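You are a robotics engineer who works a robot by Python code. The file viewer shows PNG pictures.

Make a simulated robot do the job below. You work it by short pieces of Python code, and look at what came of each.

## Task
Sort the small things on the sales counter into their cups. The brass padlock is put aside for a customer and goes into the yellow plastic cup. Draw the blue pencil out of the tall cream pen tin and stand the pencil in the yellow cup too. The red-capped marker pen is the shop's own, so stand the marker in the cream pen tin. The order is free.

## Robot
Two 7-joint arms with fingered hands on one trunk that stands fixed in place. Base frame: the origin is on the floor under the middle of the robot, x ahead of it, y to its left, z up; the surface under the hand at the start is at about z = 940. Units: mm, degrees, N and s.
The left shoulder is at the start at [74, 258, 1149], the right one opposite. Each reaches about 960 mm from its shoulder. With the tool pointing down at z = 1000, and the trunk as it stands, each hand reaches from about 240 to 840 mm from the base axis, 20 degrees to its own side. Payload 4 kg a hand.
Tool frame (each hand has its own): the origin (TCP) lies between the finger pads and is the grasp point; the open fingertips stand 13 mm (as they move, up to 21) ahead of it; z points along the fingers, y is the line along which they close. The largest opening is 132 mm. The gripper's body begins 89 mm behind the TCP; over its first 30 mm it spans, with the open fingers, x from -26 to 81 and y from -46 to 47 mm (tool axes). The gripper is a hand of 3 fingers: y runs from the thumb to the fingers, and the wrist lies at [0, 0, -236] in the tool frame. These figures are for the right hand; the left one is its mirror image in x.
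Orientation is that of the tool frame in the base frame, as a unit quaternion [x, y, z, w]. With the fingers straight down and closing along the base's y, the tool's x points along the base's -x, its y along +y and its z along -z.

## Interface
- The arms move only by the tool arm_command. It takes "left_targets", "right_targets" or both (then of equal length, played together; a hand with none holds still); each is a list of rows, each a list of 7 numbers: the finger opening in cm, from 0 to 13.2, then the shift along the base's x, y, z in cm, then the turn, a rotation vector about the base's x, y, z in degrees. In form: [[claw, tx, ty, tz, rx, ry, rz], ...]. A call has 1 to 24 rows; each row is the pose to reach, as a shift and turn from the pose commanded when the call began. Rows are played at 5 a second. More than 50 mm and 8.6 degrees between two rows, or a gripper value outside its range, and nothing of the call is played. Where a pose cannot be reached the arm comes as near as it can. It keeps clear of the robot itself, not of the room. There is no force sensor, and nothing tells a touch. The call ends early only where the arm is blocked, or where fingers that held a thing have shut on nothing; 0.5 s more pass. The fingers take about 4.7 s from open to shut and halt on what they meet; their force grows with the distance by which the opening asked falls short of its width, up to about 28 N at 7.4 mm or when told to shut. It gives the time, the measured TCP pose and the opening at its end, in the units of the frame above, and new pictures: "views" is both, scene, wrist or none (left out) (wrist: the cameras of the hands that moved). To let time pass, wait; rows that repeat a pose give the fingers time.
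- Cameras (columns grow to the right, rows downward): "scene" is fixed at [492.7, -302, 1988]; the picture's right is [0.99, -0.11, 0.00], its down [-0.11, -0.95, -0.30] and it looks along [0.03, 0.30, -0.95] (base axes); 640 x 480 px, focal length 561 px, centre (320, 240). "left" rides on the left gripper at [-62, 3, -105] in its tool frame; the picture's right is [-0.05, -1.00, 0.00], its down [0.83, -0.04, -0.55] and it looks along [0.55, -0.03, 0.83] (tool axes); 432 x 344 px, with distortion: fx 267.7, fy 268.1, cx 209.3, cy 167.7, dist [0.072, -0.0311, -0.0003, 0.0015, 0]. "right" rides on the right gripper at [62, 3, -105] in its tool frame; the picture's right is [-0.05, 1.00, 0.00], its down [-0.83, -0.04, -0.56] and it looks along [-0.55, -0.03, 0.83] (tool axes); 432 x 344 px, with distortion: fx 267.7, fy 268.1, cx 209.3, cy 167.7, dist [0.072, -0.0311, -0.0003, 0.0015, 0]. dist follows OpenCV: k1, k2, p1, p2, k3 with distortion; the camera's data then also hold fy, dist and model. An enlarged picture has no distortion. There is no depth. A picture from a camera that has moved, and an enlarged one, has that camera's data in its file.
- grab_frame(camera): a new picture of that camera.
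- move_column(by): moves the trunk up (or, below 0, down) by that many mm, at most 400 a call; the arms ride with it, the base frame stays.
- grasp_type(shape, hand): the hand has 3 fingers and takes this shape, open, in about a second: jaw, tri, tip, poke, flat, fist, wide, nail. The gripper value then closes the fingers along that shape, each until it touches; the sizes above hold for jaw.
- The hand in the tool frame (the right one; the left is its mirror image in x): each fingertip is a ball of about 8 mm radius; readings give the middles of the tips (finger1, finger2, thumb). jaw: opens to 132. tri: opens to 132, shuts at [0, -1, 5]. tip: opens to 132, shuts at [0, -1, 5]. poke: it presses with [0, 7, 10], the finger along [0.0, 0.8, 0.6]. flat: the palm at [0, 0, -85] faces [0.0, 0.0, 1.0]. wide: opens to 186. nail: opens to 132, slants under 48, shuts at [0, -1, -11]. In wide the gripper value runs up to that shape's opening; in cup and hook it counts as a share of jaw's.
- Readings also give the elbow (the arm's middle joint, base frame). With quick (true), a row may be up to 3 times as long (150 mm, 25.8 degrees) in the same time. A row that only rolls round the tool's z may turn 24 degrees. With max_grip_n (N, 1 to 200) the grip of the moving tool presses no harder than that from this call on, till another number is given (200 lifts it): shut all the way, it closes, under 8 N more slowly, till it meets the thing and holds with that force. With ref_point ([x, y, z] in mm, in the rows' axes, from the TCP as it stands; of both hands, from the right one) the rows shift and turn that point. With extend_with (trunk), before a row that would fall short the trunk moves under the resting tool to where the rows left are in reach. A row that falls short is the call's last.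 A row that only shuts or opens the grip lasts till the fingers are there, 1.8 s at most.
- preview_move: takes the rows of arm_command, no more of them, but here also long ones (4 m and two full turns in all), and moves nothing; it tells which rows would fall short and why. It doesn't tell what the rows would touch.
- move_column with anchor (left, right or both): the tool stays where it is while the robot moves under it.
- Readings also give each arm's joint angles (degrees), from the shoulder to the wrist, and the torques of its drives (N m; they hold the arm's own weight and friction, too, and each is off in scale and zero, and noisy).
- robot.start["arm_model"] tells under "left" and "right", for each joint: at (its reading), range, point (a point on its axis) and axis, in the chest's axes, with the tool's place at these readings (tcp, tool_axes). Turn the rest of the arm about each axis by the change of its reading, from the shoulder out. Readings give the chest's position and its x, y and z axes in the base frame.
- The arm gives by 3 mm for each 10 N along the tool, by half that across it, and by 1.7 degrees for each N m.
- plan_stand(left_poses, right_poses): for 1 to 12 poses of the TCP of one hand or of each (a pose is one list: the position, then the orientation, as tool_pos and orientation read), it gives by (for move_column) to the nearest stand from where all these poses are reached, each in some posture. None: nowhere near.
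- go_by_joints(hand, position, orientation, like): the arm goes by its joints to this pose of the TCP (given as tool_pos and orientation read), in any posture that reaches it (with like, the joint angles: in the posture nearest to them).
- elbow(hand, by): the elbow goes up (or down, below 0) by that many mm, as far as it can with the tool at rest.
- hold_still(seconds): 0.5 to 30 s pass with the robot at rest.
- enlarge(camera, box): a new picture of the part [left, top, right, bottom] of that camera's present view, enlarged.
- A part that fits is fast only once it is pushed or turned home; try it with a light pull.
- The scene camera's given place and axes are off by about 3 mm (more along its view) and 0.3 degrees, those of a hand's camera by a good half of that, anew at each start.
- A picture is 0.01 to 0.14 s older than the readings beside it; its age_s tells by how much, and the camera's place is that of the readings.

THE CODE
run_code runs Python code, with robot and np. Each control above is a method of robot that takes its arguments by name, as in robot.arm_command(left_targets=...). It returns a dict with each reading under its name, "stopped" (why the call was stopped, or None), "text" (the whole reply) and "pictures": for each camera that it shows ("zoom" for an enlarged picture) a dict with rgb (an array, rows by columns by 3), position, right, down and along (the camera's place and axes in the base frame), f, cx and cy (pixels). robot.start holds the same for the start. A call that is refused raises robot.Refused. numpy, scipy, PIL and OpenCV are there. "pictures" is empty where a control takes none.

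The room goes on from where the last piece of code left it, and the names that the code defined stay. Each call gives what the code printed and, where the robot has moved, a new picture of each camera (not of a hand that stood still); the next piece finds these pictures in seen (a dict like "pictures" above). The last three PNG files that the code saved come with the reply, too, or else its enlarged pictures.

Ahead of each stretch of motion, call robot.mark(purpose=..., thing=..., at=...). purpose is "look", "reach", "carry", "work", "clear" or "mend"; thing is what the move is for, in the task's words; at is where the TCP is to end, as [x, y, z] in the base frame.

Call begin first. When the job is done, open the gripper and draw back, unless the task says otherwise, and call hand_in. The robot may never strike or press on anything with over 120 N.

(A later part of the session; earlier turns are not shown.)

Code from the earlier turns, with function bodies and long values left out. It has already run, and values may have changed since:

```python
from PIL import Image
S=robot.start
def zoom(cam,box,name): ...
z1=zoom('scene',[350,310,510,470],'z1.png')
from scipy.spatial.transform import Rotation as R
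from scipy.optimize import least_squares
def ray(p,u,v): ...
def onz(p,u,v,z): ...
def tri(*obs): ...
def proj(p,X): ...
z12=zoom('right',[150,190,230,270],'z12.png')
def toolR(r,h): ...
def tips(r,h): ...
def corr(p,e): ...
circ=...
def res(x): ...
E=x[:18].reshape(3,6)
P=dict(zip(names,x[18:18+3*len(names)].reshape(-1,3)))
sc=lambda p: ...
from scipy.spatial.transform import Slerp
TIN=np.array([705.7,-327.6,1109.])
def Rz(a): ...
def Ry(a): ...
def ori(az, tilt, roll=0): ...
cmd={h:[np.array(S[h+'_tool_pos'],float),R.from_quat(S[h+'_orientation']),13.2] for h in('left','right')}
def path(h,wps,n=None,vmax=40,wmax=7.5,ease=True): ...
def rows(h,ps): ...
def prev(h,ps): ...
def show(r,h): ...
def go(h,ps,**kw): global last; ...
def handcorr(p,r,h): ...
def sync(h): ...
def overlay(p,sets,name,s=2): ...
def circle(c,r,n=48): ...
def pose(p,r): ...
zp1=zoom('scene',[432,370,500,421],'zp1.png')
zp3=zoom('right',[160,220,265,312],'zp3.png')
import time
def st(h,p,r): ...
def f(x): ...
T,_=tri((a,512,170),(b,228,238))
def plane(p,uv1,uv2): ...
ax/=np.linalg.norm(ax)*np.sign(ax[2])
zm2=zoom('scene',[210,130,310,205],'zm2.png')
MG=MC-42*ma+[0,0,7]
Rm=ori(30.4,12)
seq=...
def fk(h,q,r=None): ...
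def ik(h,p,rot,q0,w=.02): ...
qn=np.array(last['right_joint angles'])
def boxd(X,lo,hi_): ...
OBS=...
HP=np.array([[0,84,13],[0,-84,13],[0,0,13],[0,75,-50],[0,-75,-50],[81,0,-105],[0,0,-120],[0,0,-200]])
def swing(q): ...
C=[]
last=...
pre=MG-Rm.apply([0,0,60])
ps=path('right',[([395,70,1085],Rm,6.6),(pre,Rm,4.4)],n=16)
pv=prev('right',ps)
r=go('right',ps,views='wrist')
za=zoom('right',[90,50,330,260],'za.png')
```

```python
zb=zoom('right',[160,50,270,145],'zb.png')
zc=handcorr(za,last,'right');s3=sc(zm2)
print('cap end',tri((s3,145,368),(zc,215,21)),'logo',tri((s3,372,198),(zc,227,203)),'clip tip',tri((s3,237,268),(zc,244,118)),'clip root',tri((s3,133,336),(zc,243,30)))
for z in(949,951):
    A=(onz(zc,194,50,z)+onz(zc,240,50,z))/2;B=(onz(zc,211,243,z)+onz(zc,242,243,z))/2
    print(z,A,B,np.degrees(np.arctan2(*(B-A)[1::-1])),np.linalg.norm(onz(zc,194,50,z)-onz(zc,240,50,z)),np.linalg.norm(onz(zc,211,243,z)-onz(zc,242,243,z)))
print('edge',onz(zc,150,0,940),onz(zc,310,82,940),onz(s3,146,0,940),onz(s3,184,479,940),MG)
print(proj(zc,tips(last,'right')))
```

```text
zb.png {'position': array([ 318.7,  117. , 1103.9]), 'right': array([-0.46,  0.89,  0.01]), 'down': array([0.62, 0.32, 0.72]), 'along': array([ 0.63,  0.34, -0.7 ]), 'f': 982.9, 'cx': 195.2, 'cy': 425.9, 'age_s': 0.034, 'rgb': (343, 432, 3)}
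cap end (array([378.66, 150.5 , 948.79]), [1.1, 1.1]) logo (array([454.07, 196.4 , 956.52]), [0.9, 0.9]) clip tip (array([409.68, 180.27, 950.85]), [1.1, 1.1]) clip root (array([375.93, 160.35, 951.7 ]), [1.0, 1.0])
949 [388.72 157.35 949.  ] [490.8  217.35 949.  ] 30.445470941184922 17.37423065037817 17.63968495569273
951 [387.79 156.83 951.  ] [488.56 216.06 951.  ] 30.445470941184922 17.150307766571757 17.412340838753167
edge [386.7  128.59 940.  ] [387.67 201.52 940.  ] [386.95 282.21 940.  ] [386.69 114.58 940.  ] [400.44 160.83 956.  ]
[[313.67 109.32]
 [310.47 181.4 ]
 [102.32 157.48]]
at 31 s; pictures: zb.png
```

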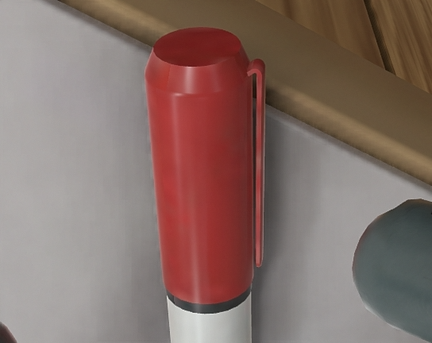

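```python
tg=np.array([398.0,163.6,957.6])
robot.mark(purpose='reach',thing='red-capped marker pen',at=[398.0,163.6,956.3])
r=go('right',path('right',[(tg,Rm,3.4)],vmax=18),views='wrist')
print(tips(r,'right'))
```

```text
t 32.2 stopped None
tool_pos [398.2, 166.0, 957.9]
opening 34.3
fingertips [[12.6, 24.5, 4.6], [-12.0, 25.1, 5.1], [-0.3, -25.0, 3.9]]
joint angles [121.2, -0.1, -99.2, 95.0, -81.7, 74.1, 153.7]
joint torques [16.55, 2.46, 9.32, -2.18, 0.6, -0.21, -0.02]
elbow [391.6, -226.2, 1262.3]
err [0.2 2.4 0.3] [-0.04 -0.02  0.01] chest [40.5, 2.1, 1155.5]
[[376.   181.37 950.76]
 [396.53 194.12 955.38]
 [411.81 145.   954.17]]
at 32 s; pictures: scene, right
```

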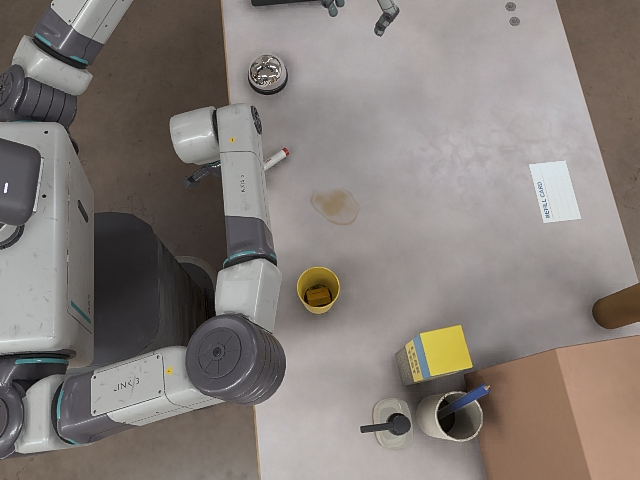

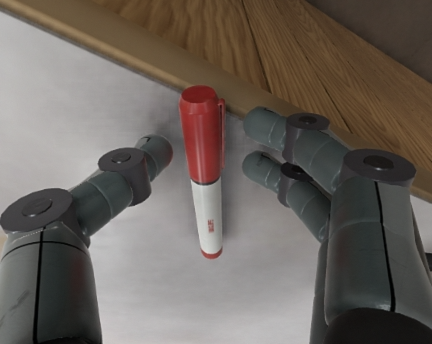

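```python
t2=tg+[0.5,-1.8,-2.8]
r=go('right',[(t2,Rm,3.0),(t2,Rm,0.8)],views='wrist',max_grip_n=12)
print(tips(r,'right'))
zb=zoom('right',[130,70,290,200],'zb.png')
```

```text
t 33.5 stopped None
tool_pos [398.4, 162.4, 954.8]
opening 24.2
fingertips [[11.7, 17.3, 4.0], [-11.6, 16.8, 2.3], [-0.1, -16.4, 2.4]]
joint angles [121.0, 0.2, -99.5, 95.3, -81.9, 73.8, 153.8]
joint torques [17.9, 2.68, 10.12, -2.08, 0.69, -0.08, -0.03]
elbow [394.7, -227.4, 1260.5]
err [-0.1  0.6 -0. ] [-0.04 -0.02  0.01] chest [40.6, 2.0, 1155.5]
[[380.49 171.94 948.44]
 [400.09 182.87 954.95]
 [407.22 148.56 952.49]]
zb.png {'position': array([ 328.3,  123.6, 1044.7]), 'right': array([-0.46,  0.89,  0.01]), 'down': array([0.62, 0.32, 0.72]), 'along': array([ 0.63,  0.34, -0.7 ]), 'f': 712.6, 'cx': 214.4, 'cy': 257.2, 'age_s': 0.046, 'rgb': (343, 432, 3)}
at 33 s; pictures: scene, right, zb.png
```

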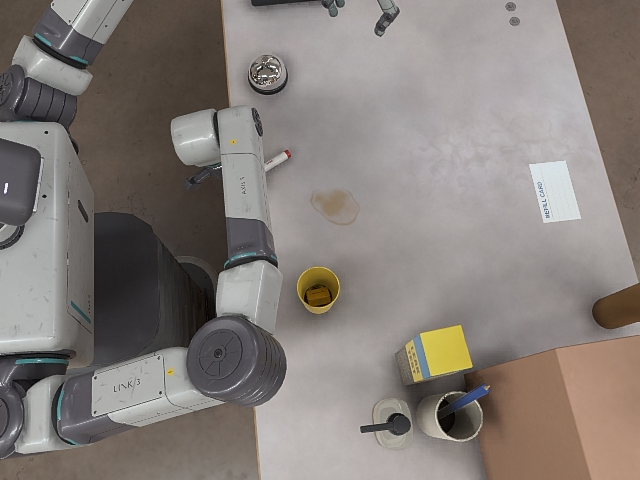

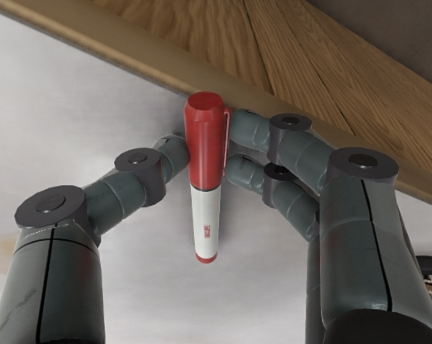

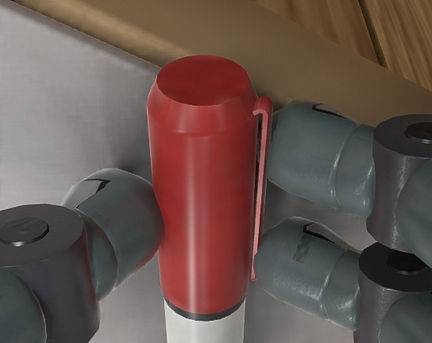

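```python
robot.mark(purpose='carry',thing='red-capped marker pen',at=[692,-341,1135])
def om(s):return ori(30.4+14.6*s,12+60*s,-180*s)
p0=cmd['right'][0].copy()
ps=path('right',[(p0+[0,0,25],Rm,.8),(np.array([403,145,1035]),om(.08),.8)],vmax=25,wmax=6)
r=go('right',ps,views='wrist')
zb2=zoom('right',[130,70,290,280],'zb.png')
zs2=zoom('scene',[220,110,320,185],'zs.png')
```

```text
t 35.2 stopped None
tool_pos [403.4, 144.8, 1036.2]
opening 17.4
fingertips [[12.0, 15.8, 5.3], [-12.2, 15.0, 4.1], [0.3, -15.3, 2.6]]
joint angles [126.1, 6.0, -92.7, 98.8, -80.2, 78.3, 137.2]
joint torques [16.61, 3.13, 9.85, -3.19, 0.74, -0.01, -0.13]
elbow [383.5, -260.7, 1290.1]
err [ 0.4 -0.2  1.2] [-0.2   0.22  0.06] chest [40.4, 1.9, 1155.5]
zb.png {'position': array([ 337.5,   87.6, 1118.7]), 'right': array([-0.68,  0.73, -0.06]), 'down': array([0.44, 0.47, 0.76]), 'along': array([ 0.59,  0.49, -0.64]), 'f': 442.6, 'cx': 214.9, 'cy': 159.7, 'age_s': 0.043, 'rgb': (343, 432, 3)}
zs.png {'position': array([ 492.7, -302. , 1988. ]), 'right': array([ 0.99, -0.11,  0.  ]), 'down': array([-0.11, -0.95, -0.3 ]), 'along': array([ 0.03,  0.3 , -0.95]), 'f': 3591.9, 'cx': 640.0, 'cy': 832.0, 'age_s': 0.088, 'rgb': (480, 640, 3)}
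at 35 s; pictures: scene, right, zb.png, zs.png
```

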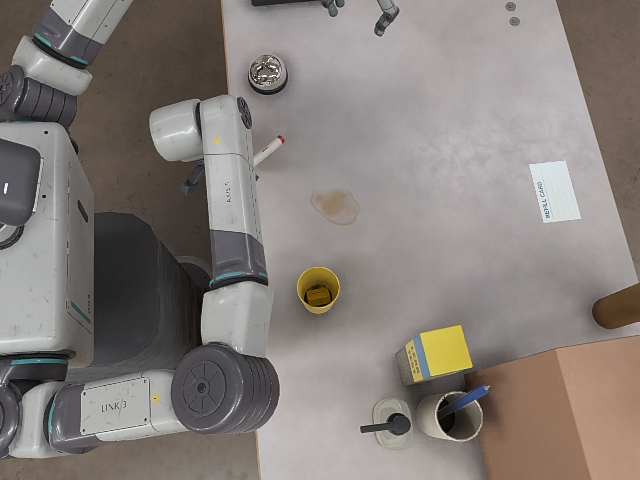

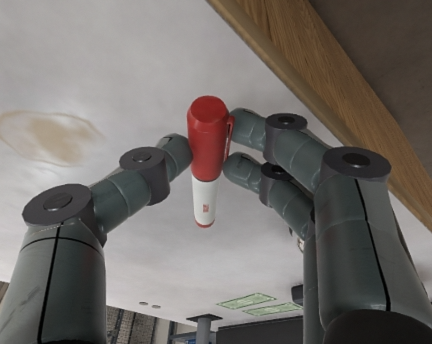

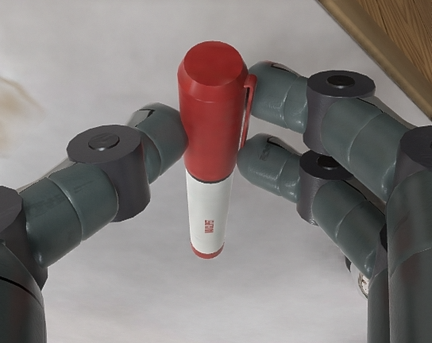

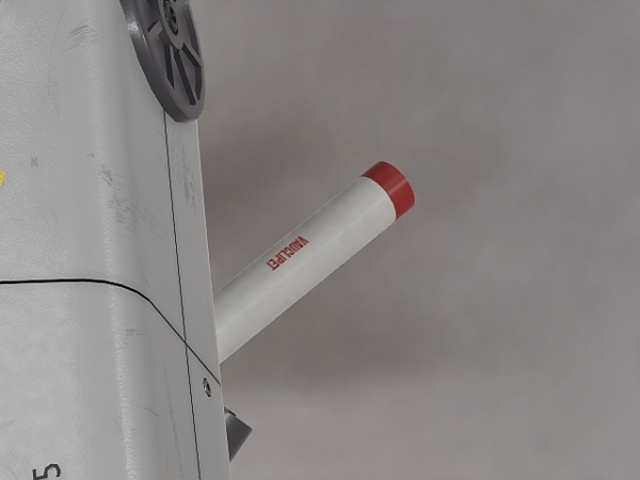

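```python
def intool(X,r,h='right'):return (np.array(X)-np.array(r[h+'_tool_pos']))@toolR(r,h)
zc=handcorr(zb2,last,'right')
lg,e=tri((sc(zs2),288,254),(zc,209,226));print('logo',lg,e,intool(lg,last))
tl,e=tri((sc(zs2),397,182),(zc,207,246));print('tail',tl,e,intool(tl,last))
o,d=ray(zc,213,58)
ts=np.linspace(80,150,300);X=o+ts[:,None]*d;ce=X[np.argmin(abs(np.linalg.norm(X-tl,axis=1)-134))];print('cap end',intool(ce,last))
dd=intool(tl,last)-intool(ce,last);print(np.degrees(np.arctan2(dd[2],-dd[0])))
time.sleep(1.5)
zb3=zoom('right',[130,70,290,280],'zb.png')
```

```text
logo [ 453.14  185.98 1024.91] [0.2, 0.2] [-58.52  -5.74  28.98]
tail [ 487.27  214.15 1009.35] [0.1, 0.1] [-96.46  -9.18  56.34]
cap end [23.63 -0.17 -2.54]
26.11891734040342
zb.png {'position': array([ 337.5,   87.6, 1118.7]), 'right': array([-0.68,  0.73, -0.06]), 'down': array([0.44, 0.47, 0.76]), 'along': array([ 0.59,  0.49, -0.64]), 'f': 442.6, 'cx': 214.9, 'cy': 159.7, 'age_s': 0.043, 'rgb': (343, 432, 3)}
at 35 s; pictures: zb.png
```

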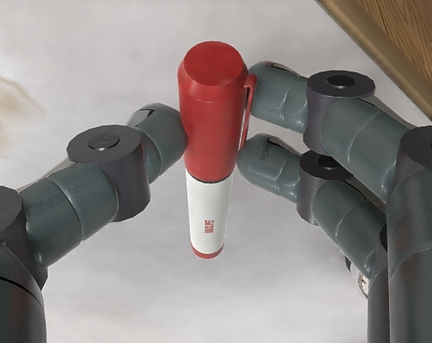

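```python
r=robot.hold_still(seconds=1.0);last=r;show(r,'right')
zb3=zoom('right',[130,70,290,280],'zb.png')
def redrows(p):
    im=p['rgb'].astype(int);m=(im[...,0]>im[...,1]+45)&(im[...,0]>im[...,2]+45);m[:,:170]=0;m[:,262:]=0
    ys=np.where(m.sum(1)>3)[0];t=np.argwhere(m[215:]);return ys.min(),ys.max(),t.mean(0)
print(redrows(zb2),redrows(zb3))
```

```text
t 36.2 stopped None
tool_pos [403.4, 144.8, 1036.2]
opening 17.4
fingertips [[12.0, 15.8, 5.3], [-12.2, 15.0, 4.1], [0.3, -15.3, 2.6]]
joint angles [126.1, 6.0, -92.8, 98.7, -80.2, 78.3, 137.3]
joint torques [16.89, 2.42, 9.59, -3.25, 0.59, -0.09, -0.06]
elbow [383.8, -261.8, 1291.7]
err [ 0.4 -0.2  1.2] [-0.2   0.22  0.06] chest [40.4, 1.9, 1155.5]
zb.png {'position': array([ 337.5,   87.6, 1118.6]), 'right': array([-0.68,  0.73, -0.06]), 'down': array([0.44, 0.47, 0.76]), 'along': array([ 0.59,  0.49, -0.64]), 'f': 442.6, 'cx': 214.9, 'cy': 159.7, 'age_s': 0.041, 'rgb': (343, 432, 3)}
(np.int64(41), np.int64(257), array([ 37.39, 203.93])) (np.int64(41), np.int64(257), array([ 38.03, 203.6 ]))
at 36 s; pictures: scene, zb.png
```

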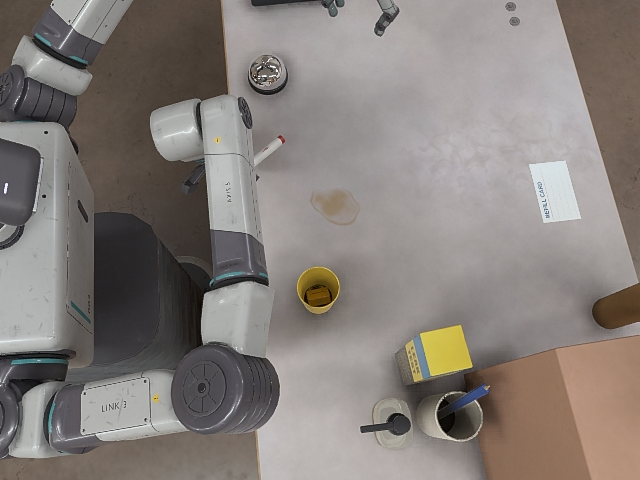

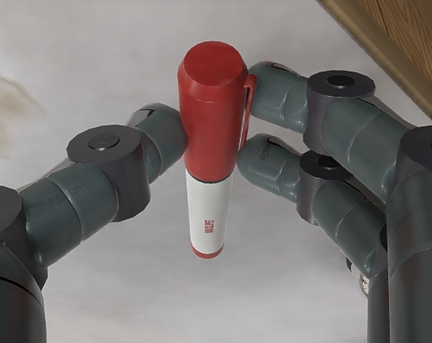

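```python
MT=intool(tl,last);MCAP=intool(ce,last);md=(MT-MCAP)/np.linalg.norm(MT-MCAP)
def align(rot,vt,vw):
    a=rot.apply(vt);b=np.array(vw)/np.linalg.norm(vw);c=np.cross(a,b)
    return R.from_rotvec(c/np.linalg.norm(c)*np.arctan2(np.linalg.norm(c),a@b))*rot
def hd(az):return np.array([np.cos(np.radians(az)),np.sin(np.radians(az)),0])
Rt=align(ori(45,60,180),md,hd(50)*np.tan(np.radians(3))+[0,0,-1])
tail=TIN-4*hd(50)+[0,0,26];above=tail-Rt.apply(MT);print(above)
def om(s):return ori(30.4+14.6*s,12+49*s,-180*s)
ps=path('right',[([440,70,1110],om(.28),.8),([480,-90,1205],om(.52),.8),([570,-300,1258],om(.8),.8),(above,Rt,.8)],n=24,wmax=8)
rw=np.array(rows('right',ps));print(np.linalg.norm(np.diff(rw[:,1:4],axis=0),axis=1).max(),max(np.degrees((b[1]*a[1].inv()).magnitude()) for a,b in zip(ps,ps[1:])),np.linalg.norm(np.diff(rw[:,4:],axis=0),axis=1).max())
HC=np.array([[0,30,13],[0,-30,13],[20,45,-40],[-20,45,-40],[0,-50,-45],[81,0,-105],[-45,0,-130],[0,47,-100],[0,-47,-100],[0,0,-200]])
def clear(ps,extra):
    out={}
    for k,b in OBS.items():
        out[k]=(round(min(boxd(p+r_.apply(HC),*b).min() for p,r_,_ in ps)),round(min(boxd(p+r_.apply(extra),*b).min() for p,r_,_ in ps)))
    return out
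print(clear(ps,np.linspace(MCAP,MT,8)))
for p,r_,_ in ps[::2]:print(p.round(0),(p+r_.apply(MT)).round(0))
pv=prev('right',ps)
```

```text
[ 694.78 -342.04 1246.2 ]
4.099489480410943 8.248386087122702 9.174386410000396
{'cup': (116, 119), 'soap': (111, 28), 'box': (53, 49), 'carton': (43, 65), 'tin': (29, 0)}
[ 407.  140. 1042.] [ 487.  214. 1017.]
[ 421.  115. 1070.] [ 484.  206. 1049.]
[ 436.   80. 1102.] [ 475.  183. 1081.]
[ 450.   36. 1136.] [ 465.  144. 1111.]
[ 463.  -21. 1172.] [ 455.   87. 1140.]
[ 477.  -81. 1202.] [ 449.   19. 1160.]
[ 498. -148. 1224.] [ 457.  -60. 1168.]
[ 523. -223. 1244.] [ 477. -150. 1172.]
[ 554. -283. 1256.] [ 507. -228. 1171.]
[ 590. -313. 1258.] [ 554. -274. 1159.]
[ 636. -333. 1256.] [ 619. -308. 1148.]
[ 684. -342. 1249.] [ 687. -328. 1137.]
every row is in reach
right fingertips at the last pose, as now bent (base frame): [[712.0, -346.0, 1256.0], [706.0, -353.0, 1234.0], [686.0, -329.0, 1244.0]]
at 36 s; pictures: scene
```

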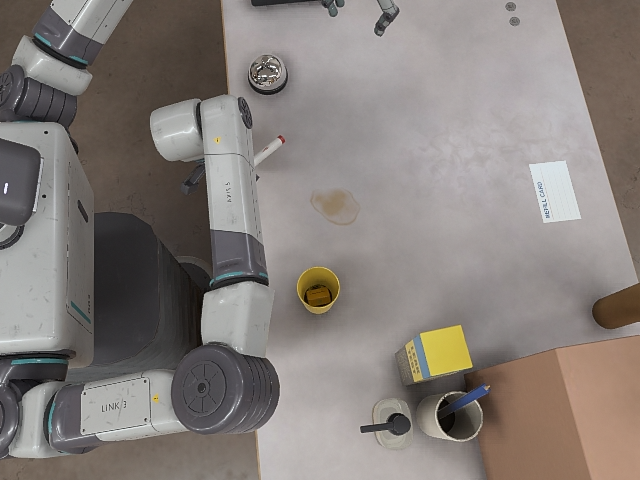

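```python
robot.mark(purpose='carry',thing='red-capped marker pen',at=[694,-343,1134])
r=go('right',ps,views='both')
zb3=zoom('right',[130,70,290,280],'zb.png')
zs3=zoom('scene',[390,350,530,480],'zs.png')
```

```text
t 42.0 stopped None
tool_pos [694.4, -341.7, 1245.6]
opening 16.9
fingertips [[12.0, 15.8, 5.3], [-12.2, 15.0, 4.1], [0.3, -15.3, 2.6]]
joint angles [101.0, 71.3, -66.7, 82.6, -56.7, 55.7, -130.4]
joint torques [15.35, 0.04, 10.28, 1.43, 1.02, -0.8, -0.05]
elbow [211.4, -570.9, 1161.5]
err [-0.38  0.34 -0.6 ] [ 0.16  0.22 -0.32] chest [40.2, -1.2, 1156.5]
zb.png {'position': array([ 643.3, -390.8, 1343. ]), 'right': array([ 0.68, -0.73,  0.01]), 'down': array([-0.61, -0.58, -0.55]), 'along': array([ 0.4 ,  0.37, -0.84]), 'f': 442.6, 'cx': 214.9, 'cy': 159.7, 'age_s': 0.047, 'rgb': (343, 432, 3)}
zs.png {'position': array([ 492.7, -302. , 1988. ]), 'right': array([ 0.99, -0.11,  0.  ]), 'down': array([-0.11, -0.95, -0.3 ]), 'along': array([ 0.03,  0.3 , -0.95]), 'f': 2072.2, 'cx': -196.9, 'cy': -406.2, 'age_s': 0.059, 'rgb': (480, 640, 3)}
at 42 s; pictures: scene, right, zb.png, zs.png
```

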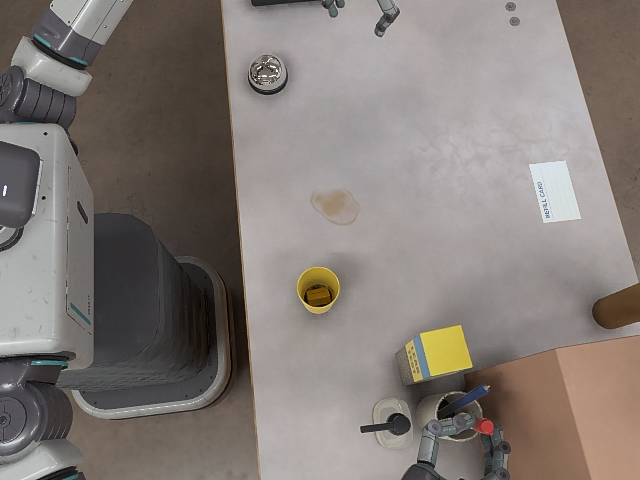

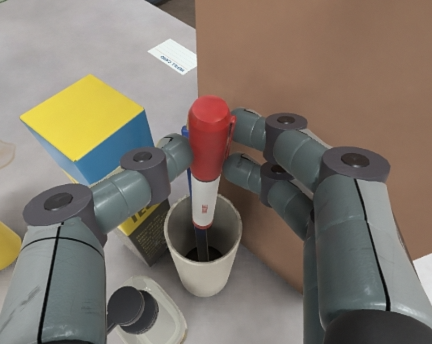

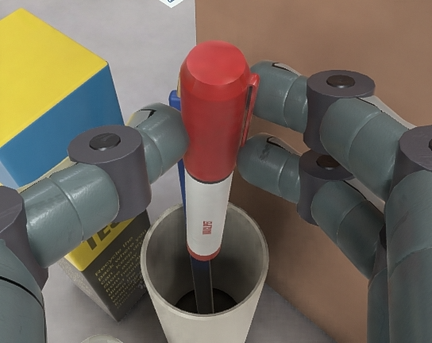

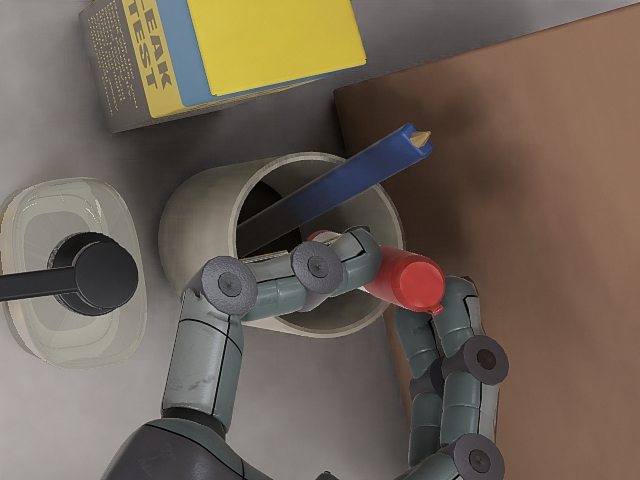

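```python
zc=handcorr(zb3,last,'right');s3=sc(zs3)
tp=np.array(last['right_tool_pos']);Mr=toolR(last,'right')
overlay(zc,[(circle(TIN,35.7),(255,0,0)),(np.linspace(T,T-250*ax,11),(0,255,0)),(np.array([P['b1'],P['b2'],P['b3'],P['b4'],P['soap']]),(255,0,255)),(tp+np.array([MT,MCAP])@Mr.T,(0,255,255))],'o1.png')
def onplane(p,u,v,xt):
    o,d=ray(p,u,v);o=intool(o,last);d=d@Mr;return o+d*(xt-o[0])/d[0]
print('thumb',onplane(s3,317,267,9),onplane(s3,229,285,10),onplane(s3,196,420,0))
print('finger',onplane(s3,485,359,21),onplane(s3,477,458,21))
n1=plane(sc(zp1),(512,170),(130,385));n3=plane(zc,(182,110),(204,305));n2=plane(handcorr(zp3,S,'right'),(216,286),(184,50))
ax2=np.linalg.svd(np.array([n1,n2,n3]))[2][-1];ax2*=np.sign(ax2[2]);print(ax2,T-250*ax2)
zt=zoom('right',[160,185,250,270],'zt.png');Image.fromarray((255*(zt['rgb']/255.)**.55).astype(np.uint8)).resize((864,686)).save('zt.png')
```

```text
thumb [  9.   -25.38 -16.12] [ 10.   -46.06 -43.03] [  0.   -31.34 -83.21]
finger [ 21.    31.54 -11.34] [ 21.    42.94 -41.99]
[0.07 0.12 0.99] [ 711.16 -323.7   949.25]
zt.png {'position': array([ 643.3, -390.8, 1343. ]), 'right': array([ 0.68, -0.73,  0.01]), 'down': array([-0.61, -0.58, -0.55]), 'along': array([ 0.4 ,  0.37, -0.84]), 'f': 1093.9, 'cx': 233.6, 'cy': -70.7, 'age_s': 0.047, 'rgb': (343, 432, 3)}
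at 42 s; pictures: o1.png, zt.png
```

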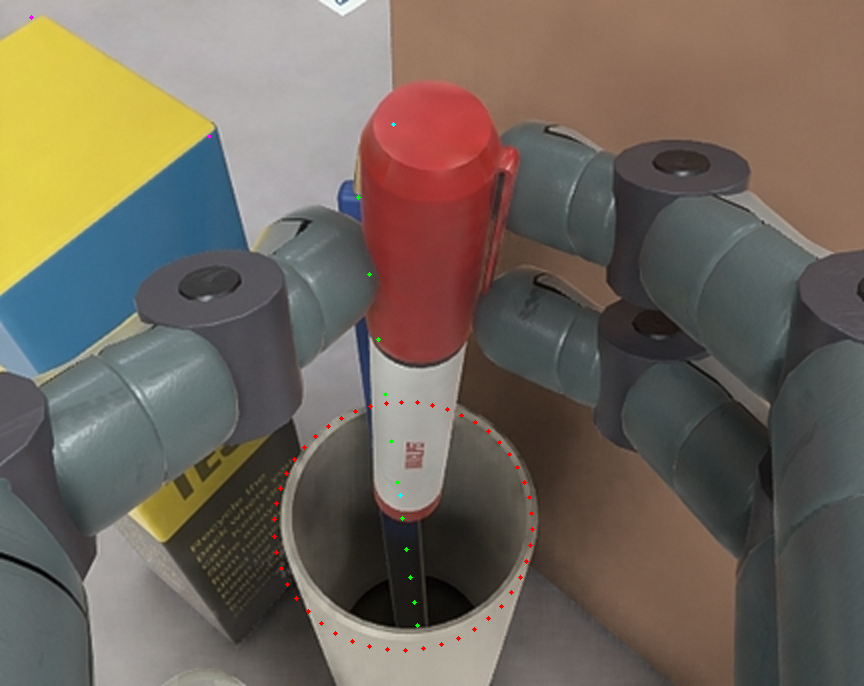

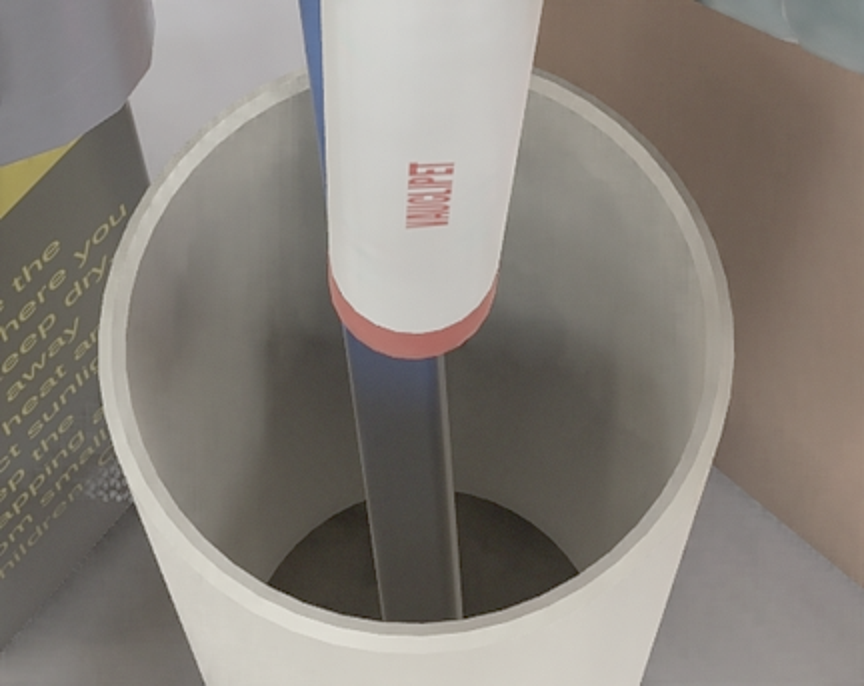

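```python
ztc=handcorr(zt,last,'right')
obs=[(sc(z1),circ['tin'][0][1]),(corr(z12,E[1]),circ['tin'][1][1]),(ztc,[(u/2,v/2) for u,v in[(99,350),(735,345),(415,652),(300,70),(540,69),(160,170),(680,178),(200,572),(640,562)]])]
def f(c):return np.array([np.linalg.norm(onz(p,u,v,c[2])[:2]-c[:2])-c[3] for p,uv in obs for u,v in uv])
s_=least_squares(f,[705,-327,1110,35]);print(s_.x,s_.fun)
TIN=s_.x[:3].copy()
Rt=align(Rt,md,hd(50)*np.tan(np.radians(2))+[0,0,-1])
tl_=TIN-9*hd(50);low=tl_-Rt.apply(MT+[0,1.5,0]);low[2]=TIN[2]+23;print(low,low+Rt.apply(MT))
assert abs(TIN[2]-1110)<5
robot.mark(purpose='carry',thing='red-capped marker pen',at=[float(a) for a in low])
ps=path('right',[(np.r_[low[:2],1200],Rt,.8),(low,Rt,.8)],vmax=22)
r=go('right',ps,views='both')
zb3=zoom('right',[90,50,330,280],'zb.png')
zs3=zoom('scene',[390,350,530,480],'zs.png')
```

```text
[ 707.56 -327.29 1107.92   35.95] [ 1.   -1.57 -0.45  0.53 -0.89 -1.61  2.46  0.27 -0.37  0.49 -0.06  0.19  0.18  0.49 -0.77  0.56 -1.47  0.58  1.3   0.3   1.09 -1.55 -0.72]
[ 693.62 -343.01 1130.92] [ 700.72 -333.12 1019.5 ]
t 43.8 stopped None
tool_pos [694.3, -344.9, 1130.8]
opening 16.9
fingertips [[12.0, 15.8, 5.3], [-12.2, 15.0, 4.1], [0.3, -15.3, 2.6]]
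joint angles [89.6, 77.3, -71.1, 90.0, -49.2, 43.4, -142.2]
joint torques [14.86, 2.75, 11.15, 1.48, 1.04, -0.54, -0.09]
elbow [179.0, -581.3, 1136.3]
err [ 0.68 -1.89 -0.12] [ 0.24 -0.27  0.17] chest [40.3, -0.6, 1155.1]
zb.png {'position': array([ 642.7, -391.5, 1228.4]), 'right': array([ 0.69, -0.72,  0.02]), 'down': array([-0.61, -0.59, -0.54]), 'along': array([ 0.4 ,  0.36, -0.84]), 'f': 404.8, 'cx': 215.3, 'cy': 175.3, 'age_s': 0.044, 'rgb': (343, 432, 3)}
zs.png {'position': array([ 492.7, -302. , 1988. ]), 'right': array([ 0.99, -0.11,  0.  ]), 'down': array([-0.11, -0.95, -0.3 ]), 'along': array([ 0.03,  0.3 , -0.95]), 'f': 2072.2, 'cx': -196.9, 'cy': -406.2, 'age_s': 0.055, 'rgb': (480, 640, 3)}
at 44 s; pictures: scene, right, zb.png, zs.png
```

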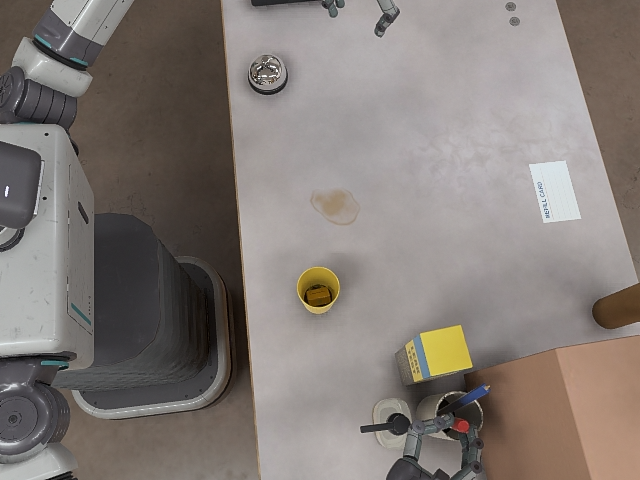

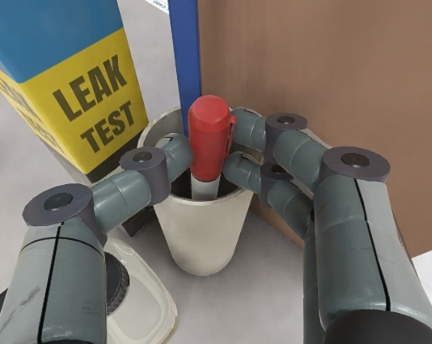

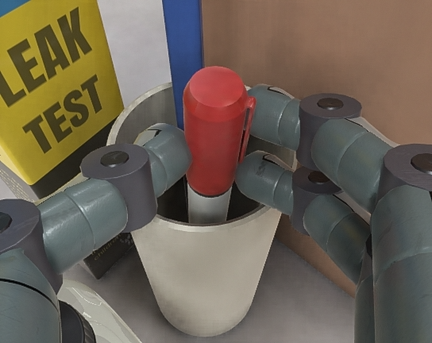

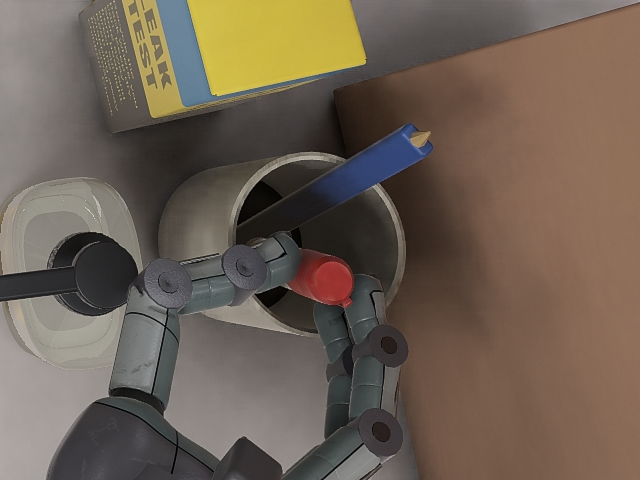

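```python
robot.mark(purpose='clear',thing='red-capped marker pen',at=[float(a) for a in low])
r=go('right',[(cmd['right'][0],Rt,2.8)],views='both')
zb3=zoom('right',[90,0,330,230],'zb.png')
zs3=zoom('scene',[410,365,520,455],'zs.png')
```

```text
t 45.1 stopped None
tool_pos [693.6, -343.4, 1131.1]
opening 29.2
fingertips [[11.9, 22.7, 5.8], [-12.4, 21.1, 5.4], [-0.5, -23.6, 3.5]]
joint angles [89.6, 77.3, -71.1, 90.0, -49.3, 43.5, -142.1]
joint torques [14.33, 2.22, 10.98, 0.73, 1.01, -0.57, -0.04]
elbow [179.0, -581.3, 1136.3]
err [-0.02 -0.39  0.18] [ 0.27 -0.25  0.32] chest [40.2, -0.5, 1155.1]
zb.png {'position': array([ 642.3, -392.4, 1228.9]), 'right': array([ 0.69, -0.72,  0.02]), 'down': array([-0.6 , -0.59, -0.54]), 'along': array([ 0.4 ,  0.36, -0.84]), 'f': 407.0, 'cx': 215.3, 'cy': 248.7, 'age_s': 0.048, 'rgb': (343, 432, 3)}
zs.png {'position': array([ 492.7, -302. , 1988. ]), 'right': array([ 0.99, -0.11,  0.  ]), 'down': array([-0.11, -0.95, -0.3 ]), 'along': array([ 0.03,  0.3 , -0.95]), 'f': 2993.2, 'cx': -453.3, 'cy': -666.7, 'age_s': 0.06, 'rgb': (480, 640, 3)}
at 45 s; pictures: scene, right, zb.png, zs.png
```

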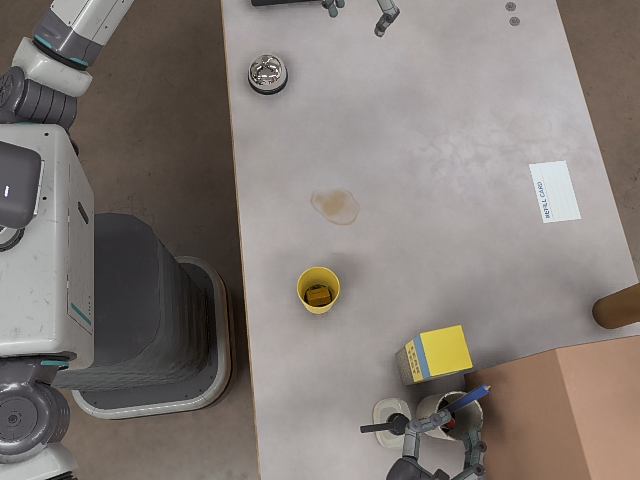

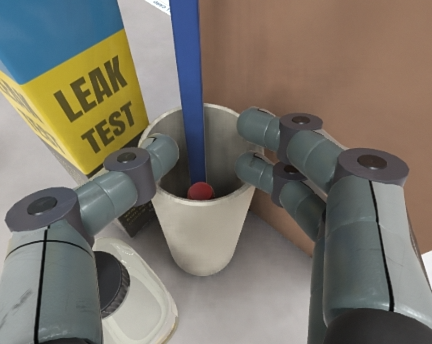

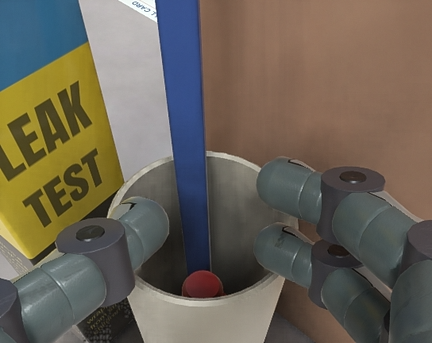

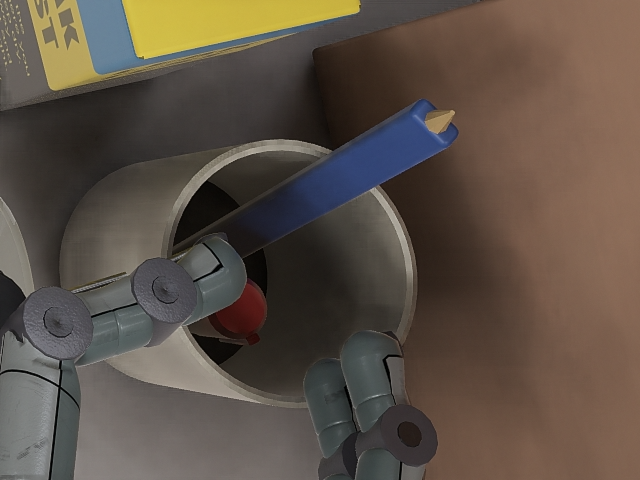

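```python
zc=handcorr(zb3,last,'right');s3=sc(zs3)
print('marker top',tri((s3,240,309),(zc,202,286)))
nA=plane(zc,(179,0),(198,255));oA=zc['position']
nB=plane(sc(zp1),(512,170),(130,385));oB=sc(zp1)['position']
cC=handcorr(zp3,S,'right');nC=plane(cC,(216,286),(184,50));oC=cC['position']
for z in(1197,1170,1140,1110,1050,946):
    N=np.array([nA,nB,nC]);d=np.array([nA@oA,nB@oB,nC@oC])-N[:,2]*z
    print(z,np.linalg.solve(N[:2,:2],d[:2]),np.linalg.solve(N[[0,2],:2],d[[0,2]]),np.linalg.lstsq(N[:,:2],d,rcond=None)[0],(T+ax2*(z-T[2])/ax2[2])[:2])
print(proj(zc,tips(last,'right')))
overlay(zc,[(circle(TIN,35.9),(255,0,0)),(np.linspace(T,T-250*ax2,21),(0,255,0)),(tips(last,'right'),(0,255,255)),(np.array([[*P[k][:2],z] for k in('b2','b3') for z in range(1000,1200,20)]),(255,0,255))],'o1.png')
```

```text
marker top (array([ 697.21, -337.08, 1078.89]), [0.5, 0.5])
1197 [ 733.24 -291.94] [ 731.89 -293.47] [ 731.88 -293.09] [ 728.28 -293.56]
1170 [ 730.87 -295.53] [ 729.85 -296.69] [ 729.84 -296.4 ] [ 726.42 -296.84]
1140 [ 728.23 -299.52] [ 727.58 -300.26] [ 727.58 -300.08] [ 724.34 -300.49]
1110 [ 725.59 -303.52] [ 725.31 -303.83] [ 725.31 -303.75] [ 722.27 -304.14]
1050 [ 720.32 -311.5 ] [ 720.78 -310.98] [ 720.78 -311.11] [ 718.12 -311.44]
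946 [ 711.17 -325.34] [ 712.91 -323.37] [ 712.93 -323.86] [ 710.93 -324.09]
[[280.51 178.75]
 [272.85 248.59]
 [129.39 226.17]]
at 45 s; pictures: o1.png
```

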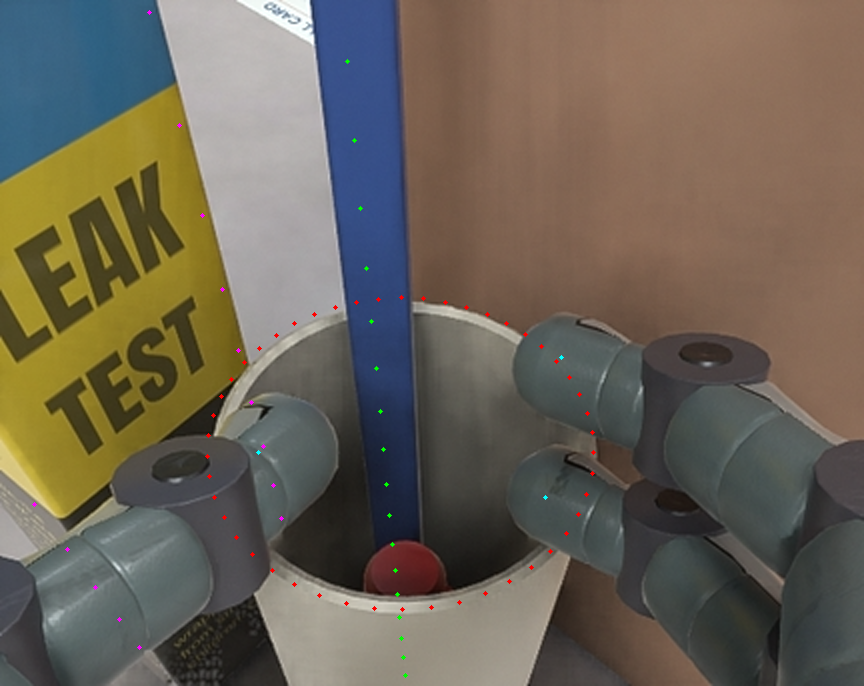

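```python
pax=np.array([.069,.118,.99]);pax/=np.linalg.norm(pax)
PG=np.array([728.2,-298.3,1160.])
b=np.radians(3)
Rpn=align(ori(40,79.5,180),[np.cos(b),0,-np.sin(b)],pax)
tg=PG-Rpn.apply([0,-0.3,4.3]);print(tg,Rpn.as_matrix())
sl=Slerp([0,1],R.concatenate([cmd['right'][1],Rpn]))
ps=path('right',[(tg-Rpn.apply([0,0,38])+[0,0,-12],sl(.7),2.8),(tg,Rpn,2.8)],n=7)
print(clear(ps,np.zeros((1,3))))
pv=prev('right',ps);assert 'every row is in reach' in pv['text']
robot.mark(purpose='reach',thing='blue pencil',at=[float(a) for a in tg])
r=go('right',ps,views='both')
zb3=zoom('right',[110,40,310,240],'zb.png')
zs3=zoom('scene',[420,355,520,435],'zs.png')
```

```text
[ 725.15 -301.24 1160.79] [[ 0.11  0.65  0.75]
 [ 0.15 -0.76  0.63]
 [ 0.98  0.05 -0.18]]
{'cup': (228, 264), 'soap': (30, 53), 'box': (3, 34), 'carton': (14, 43), 'tin': (0, 0)}
every row is in reach
right fingertips at the last pose, as now bent (base frame): [[744.0, -313.0, 1173.0], [741.0, -316.0, 1149.0], [713.0, -281.0, 1159.0]]
t 46.9 stopped None
tool_pos [724.5, -300.6, 1161.3]
opening 28.8
fingertips [[11.9, 22.7, 5.8], [-12.8, 21.7, 5.3], [0.7, -22.4, 3.9]]
joint angles [83.5, 73.3, -67.6, 93.4, -41.9, 26.3, -146.6]
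joint torques [15.09, 3.2, 11.32, 1.22, 0.85, -0.42, -0.12]
elbow [197.6, -573.0, 1121.2]
err [-0.65  0.64  0.51] [ 0.05 -0.01  0.08] chest [40.3, -0.3, 1155.1]
zb.png {'position': array([ 656.8, -359.2, 1241.1]), 'right': array([ 0.64, -0.77, -0.01]), 'down': array([-0.54, -0.44, -0.72]), 'along': array([ 0.55,  0.46, -0.7 ]), 'f': 465.0, 'cx': 215.0, 'cy': 218.2, 'age_s': 0.055, 'rgb': (343, 432, 3)}
zs.png {'position': array([ 492.7, -302. , 1988. ]), 'right': array([ 0.99, -0.11,  0.  ]), 'down': array([-0.11, -0.95, -0.3 ]), 'along': array([ 0.03,  0.3 , -0.95]), 'f': 3367.4, 'cx': -580.0, 'cy': -690.0, 'age_s': 0.1, 'rgb': (480, 640, 3)}
at 47 s; pictures: scene, right, zb.png, zs.png
```

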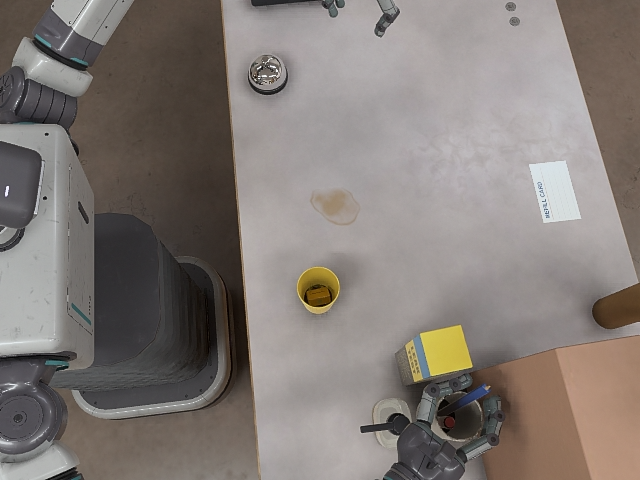

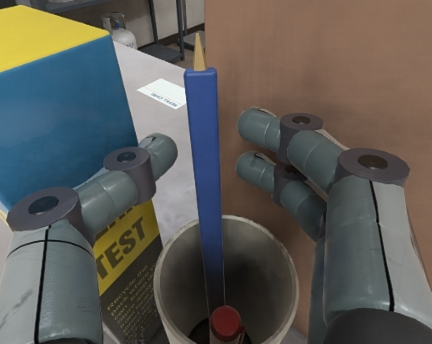

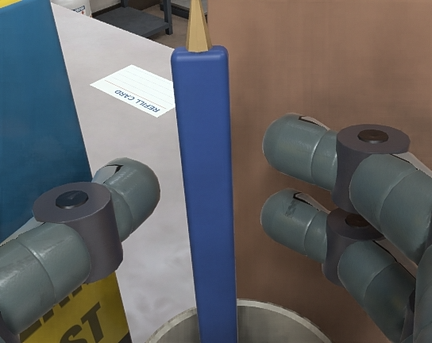

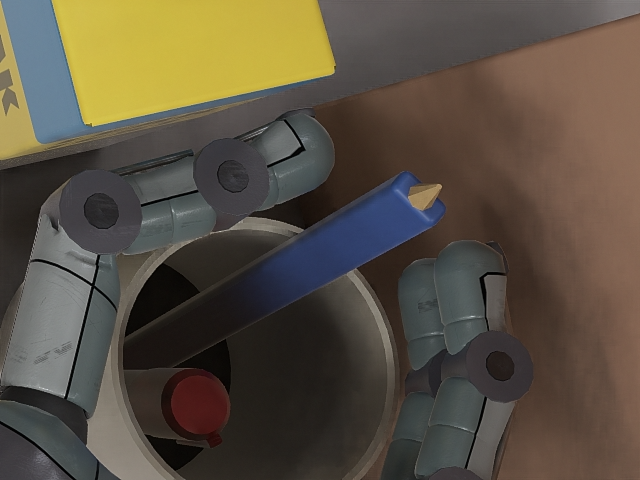

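```python
zc=handcorr(zb3,last,'right');s3=sc(zs3)
Tt,e=tri((s3,421,200),(zc,199,50));print(Tt,e,intool(Tt,last))
for nm,a,b_ in[('thumb',(303,150),(133,185)),('f1',(469,272),(292,143)),('f2',(430,290),(287,215))]:
    X,e=tri((s3,*a),(zc,*b_));print(nm,intool(X,last),e)
print(intool(Tt-pax*25,last),intool(Tt-pax*37,last),intool(Tt-pax*49,last))
```

```text
[ 728.81 -294.78 1198.7 ] [0.8, 0.8] [38.09  0.06  0.2 ]
thumb [  1.61 -21.49   6.4 ] [1.8, 1.8]
f1 [13.2  21.62  5.01] [0.8, 0.8]
f2 [-7.75 20.79  3.83] [1.0, 1.0]
[13.12  0.06  1.49] [1.14 0.07 2.11] [-10.84   0.07   2.73]
at 47 s; pictures: none, as the robot has not moved
```

```python
t2=tg-Rpn.apply([0,0,1.5])
r=go('right',[(t2,Rpn,2.3),(t2,Rpn,0.0)],views='both',max_grip_n=10)
zb3=zoom('right',[110,40,310,240],'zb.png')
zs3=zoom('scene',[420,355,520,435],'zs.png')
```

```text
t 48.6 stopped None
tool_pos [724.2, -300.9, 1160.7]
opening 9.9
fingertips [[11.9, 12.6, 4.5], [-11.9, 11.9, 4.8], [0.5, -13.1, 3.5]]
joint angles [83.4, 73.4, -67.6, 93.5, -41.8, 26.4, -146.5]
joint torques [15.79, 3.29, 11.02, 1.36, 0.76, -0.51, -0.02]
elbow [195.6, -579.0, 1122.6]
err [ 0.18  1.28 -0.36] [0.02 0.07 0.11] chest [40.3, -0.4, 1155.1]
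zb.png {'position': array([ 655. , -359.1, 1239.6]), 'right': array([ 0.64, -0.77, -0.01]), 'down': array([-0.54, -0.44, -0.72]), 'along': array([ 0.55,  0.46, -0.7 ]), 'f': 465.0, 'cx': 215.0, 'cy': 218.2, 'age_s': 0.035, 'rgb': (343, 432, 3)}
zs.png {'position': array([ 492.7, -302. , 1988. ]), 'right': array([ 0.99, -0.11,  0.  ]), 'down': array([-0.11, -0.95, -0.3 ]), 'along': array([ 0.03,  0.3 , -0.95]), 'f': 3367.4, 'cx': -580.0, 'cy': -690.0, 'age_s': 0.047, 'rgb': (480, 640, 3)}
at 49 s; pictures: scene, right, zb.png, zs.png
```

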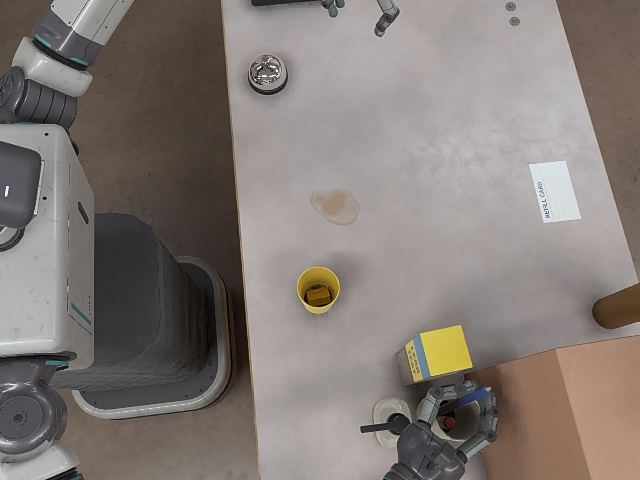

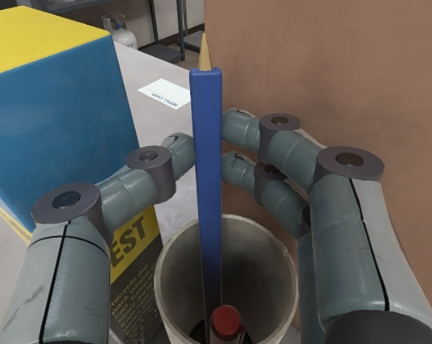

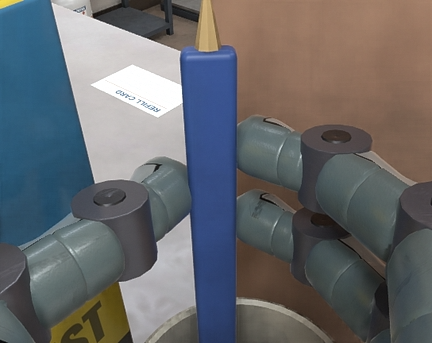

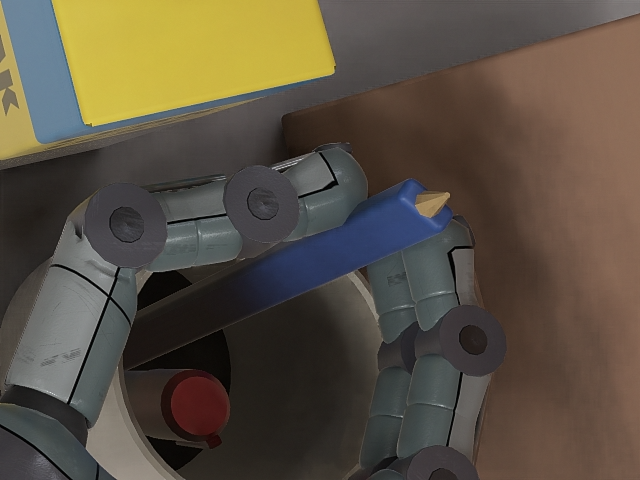

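```python
zc=handcorr(zb3,last,'right');s3=sc(zs3)
Tt,e=tri((s3,427,206),(zc,208,50));print(Tt,e,intool(Tt,last));PLEN=(Tt[2]-944)/pax[2];print(PLEN)
up=np.array([720,-292,1352.])
ps=path('right',[(t2+[1,6,70],Rpn,0),(up,Rpn,0)],vmax=30)
pv=prev('right',ps);assert 'every row is in reach' in pv['text']
robot.mark(purpose='work',thing='blue pencil',at=[float(a) for a in up])
r=go('right',ps,views='both')
zb3=zoom('right',[110,30,310,344],'zb.png')
zs3=zoom('scene',[400,350,560,470],'zs.png')
zb4=zoom('right',[165,270,260,344],'zb4.png')
```

```text
[ 729.85 -295.67 1196.7 ] [0.1, 0.1] [36.77  1.29  1.03]
255.09361141294085
every row is in reach
right fingertips at the last pose, as now bent (base frame): [[733.0, -297.0, 1363.0], [730.0, -300.0, 1340.0], [715.0, -279.0, 1351.0]]
t 50.6 stopped None
tool_pos [722.1, -291.6, 1351.6]
opening 9.8
fingertips [[11.9, 12.6, 4.5], [-11.9, 11.9, 4.8], [0.5, -13.1, 3.5]]
joint angles [111.5, 64.1, -71.8, 79.8, -56.2, 44.6, -123.1]
joint torques [17.34, -2.56, 9.7, 0.71, 0.87, -0.87, -0.05]
elbow [245.7, -548.7, 1191.1]
err [ 2.1  0.4 -0.4] [0.02 0.07 0.11] chest [40.2, 0.7, 1156.9]
zb.png {'position': array([ 653.7, -350.6, 1431.4]), 'right': array([ 0.64, -0.77, -0.01]), 'down': array([-0.54, -0.44, -0.72]), 'along': array([ 0.55,  0.46, -0.7 ]), 'f': 299.0, 'cx': 215.3, 'cy': 150.9, 'age_s': 0.031, 'rgb': (343, 432, 3)}
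zs.png {'position': array([ 492.7, -302. , 1988. ]), 'right': array([ 0.99, -0.11,  0.  ]), 'down': array([-0.11, -0.95, -0.3 ]), 'along': array([ 0.03,  0.3 , -0.95]), 'f': 2244.9, 'cx': -320.0, 'cy': -440.0, 'age_s': 0.043, 'rgb': (480, 640, 3)}
zb4.png {'position': array([ 653.7, -350.6, 1431.4]), 'right': array([ 0.64, -0.77, -0.01]), 'down': array([-0.54, -0.44, -0.72]), 'along': array([ 0.55,  0.46, -0.7 ]), 'f': 1231.4, 'cx': 201.7, 'cy': -455.3, 'age_s': 0.031, 'rgb': (343, 432, 3)}
at 51 s; pictures: scene, right, zb.png, zs.png, zb4.png
```

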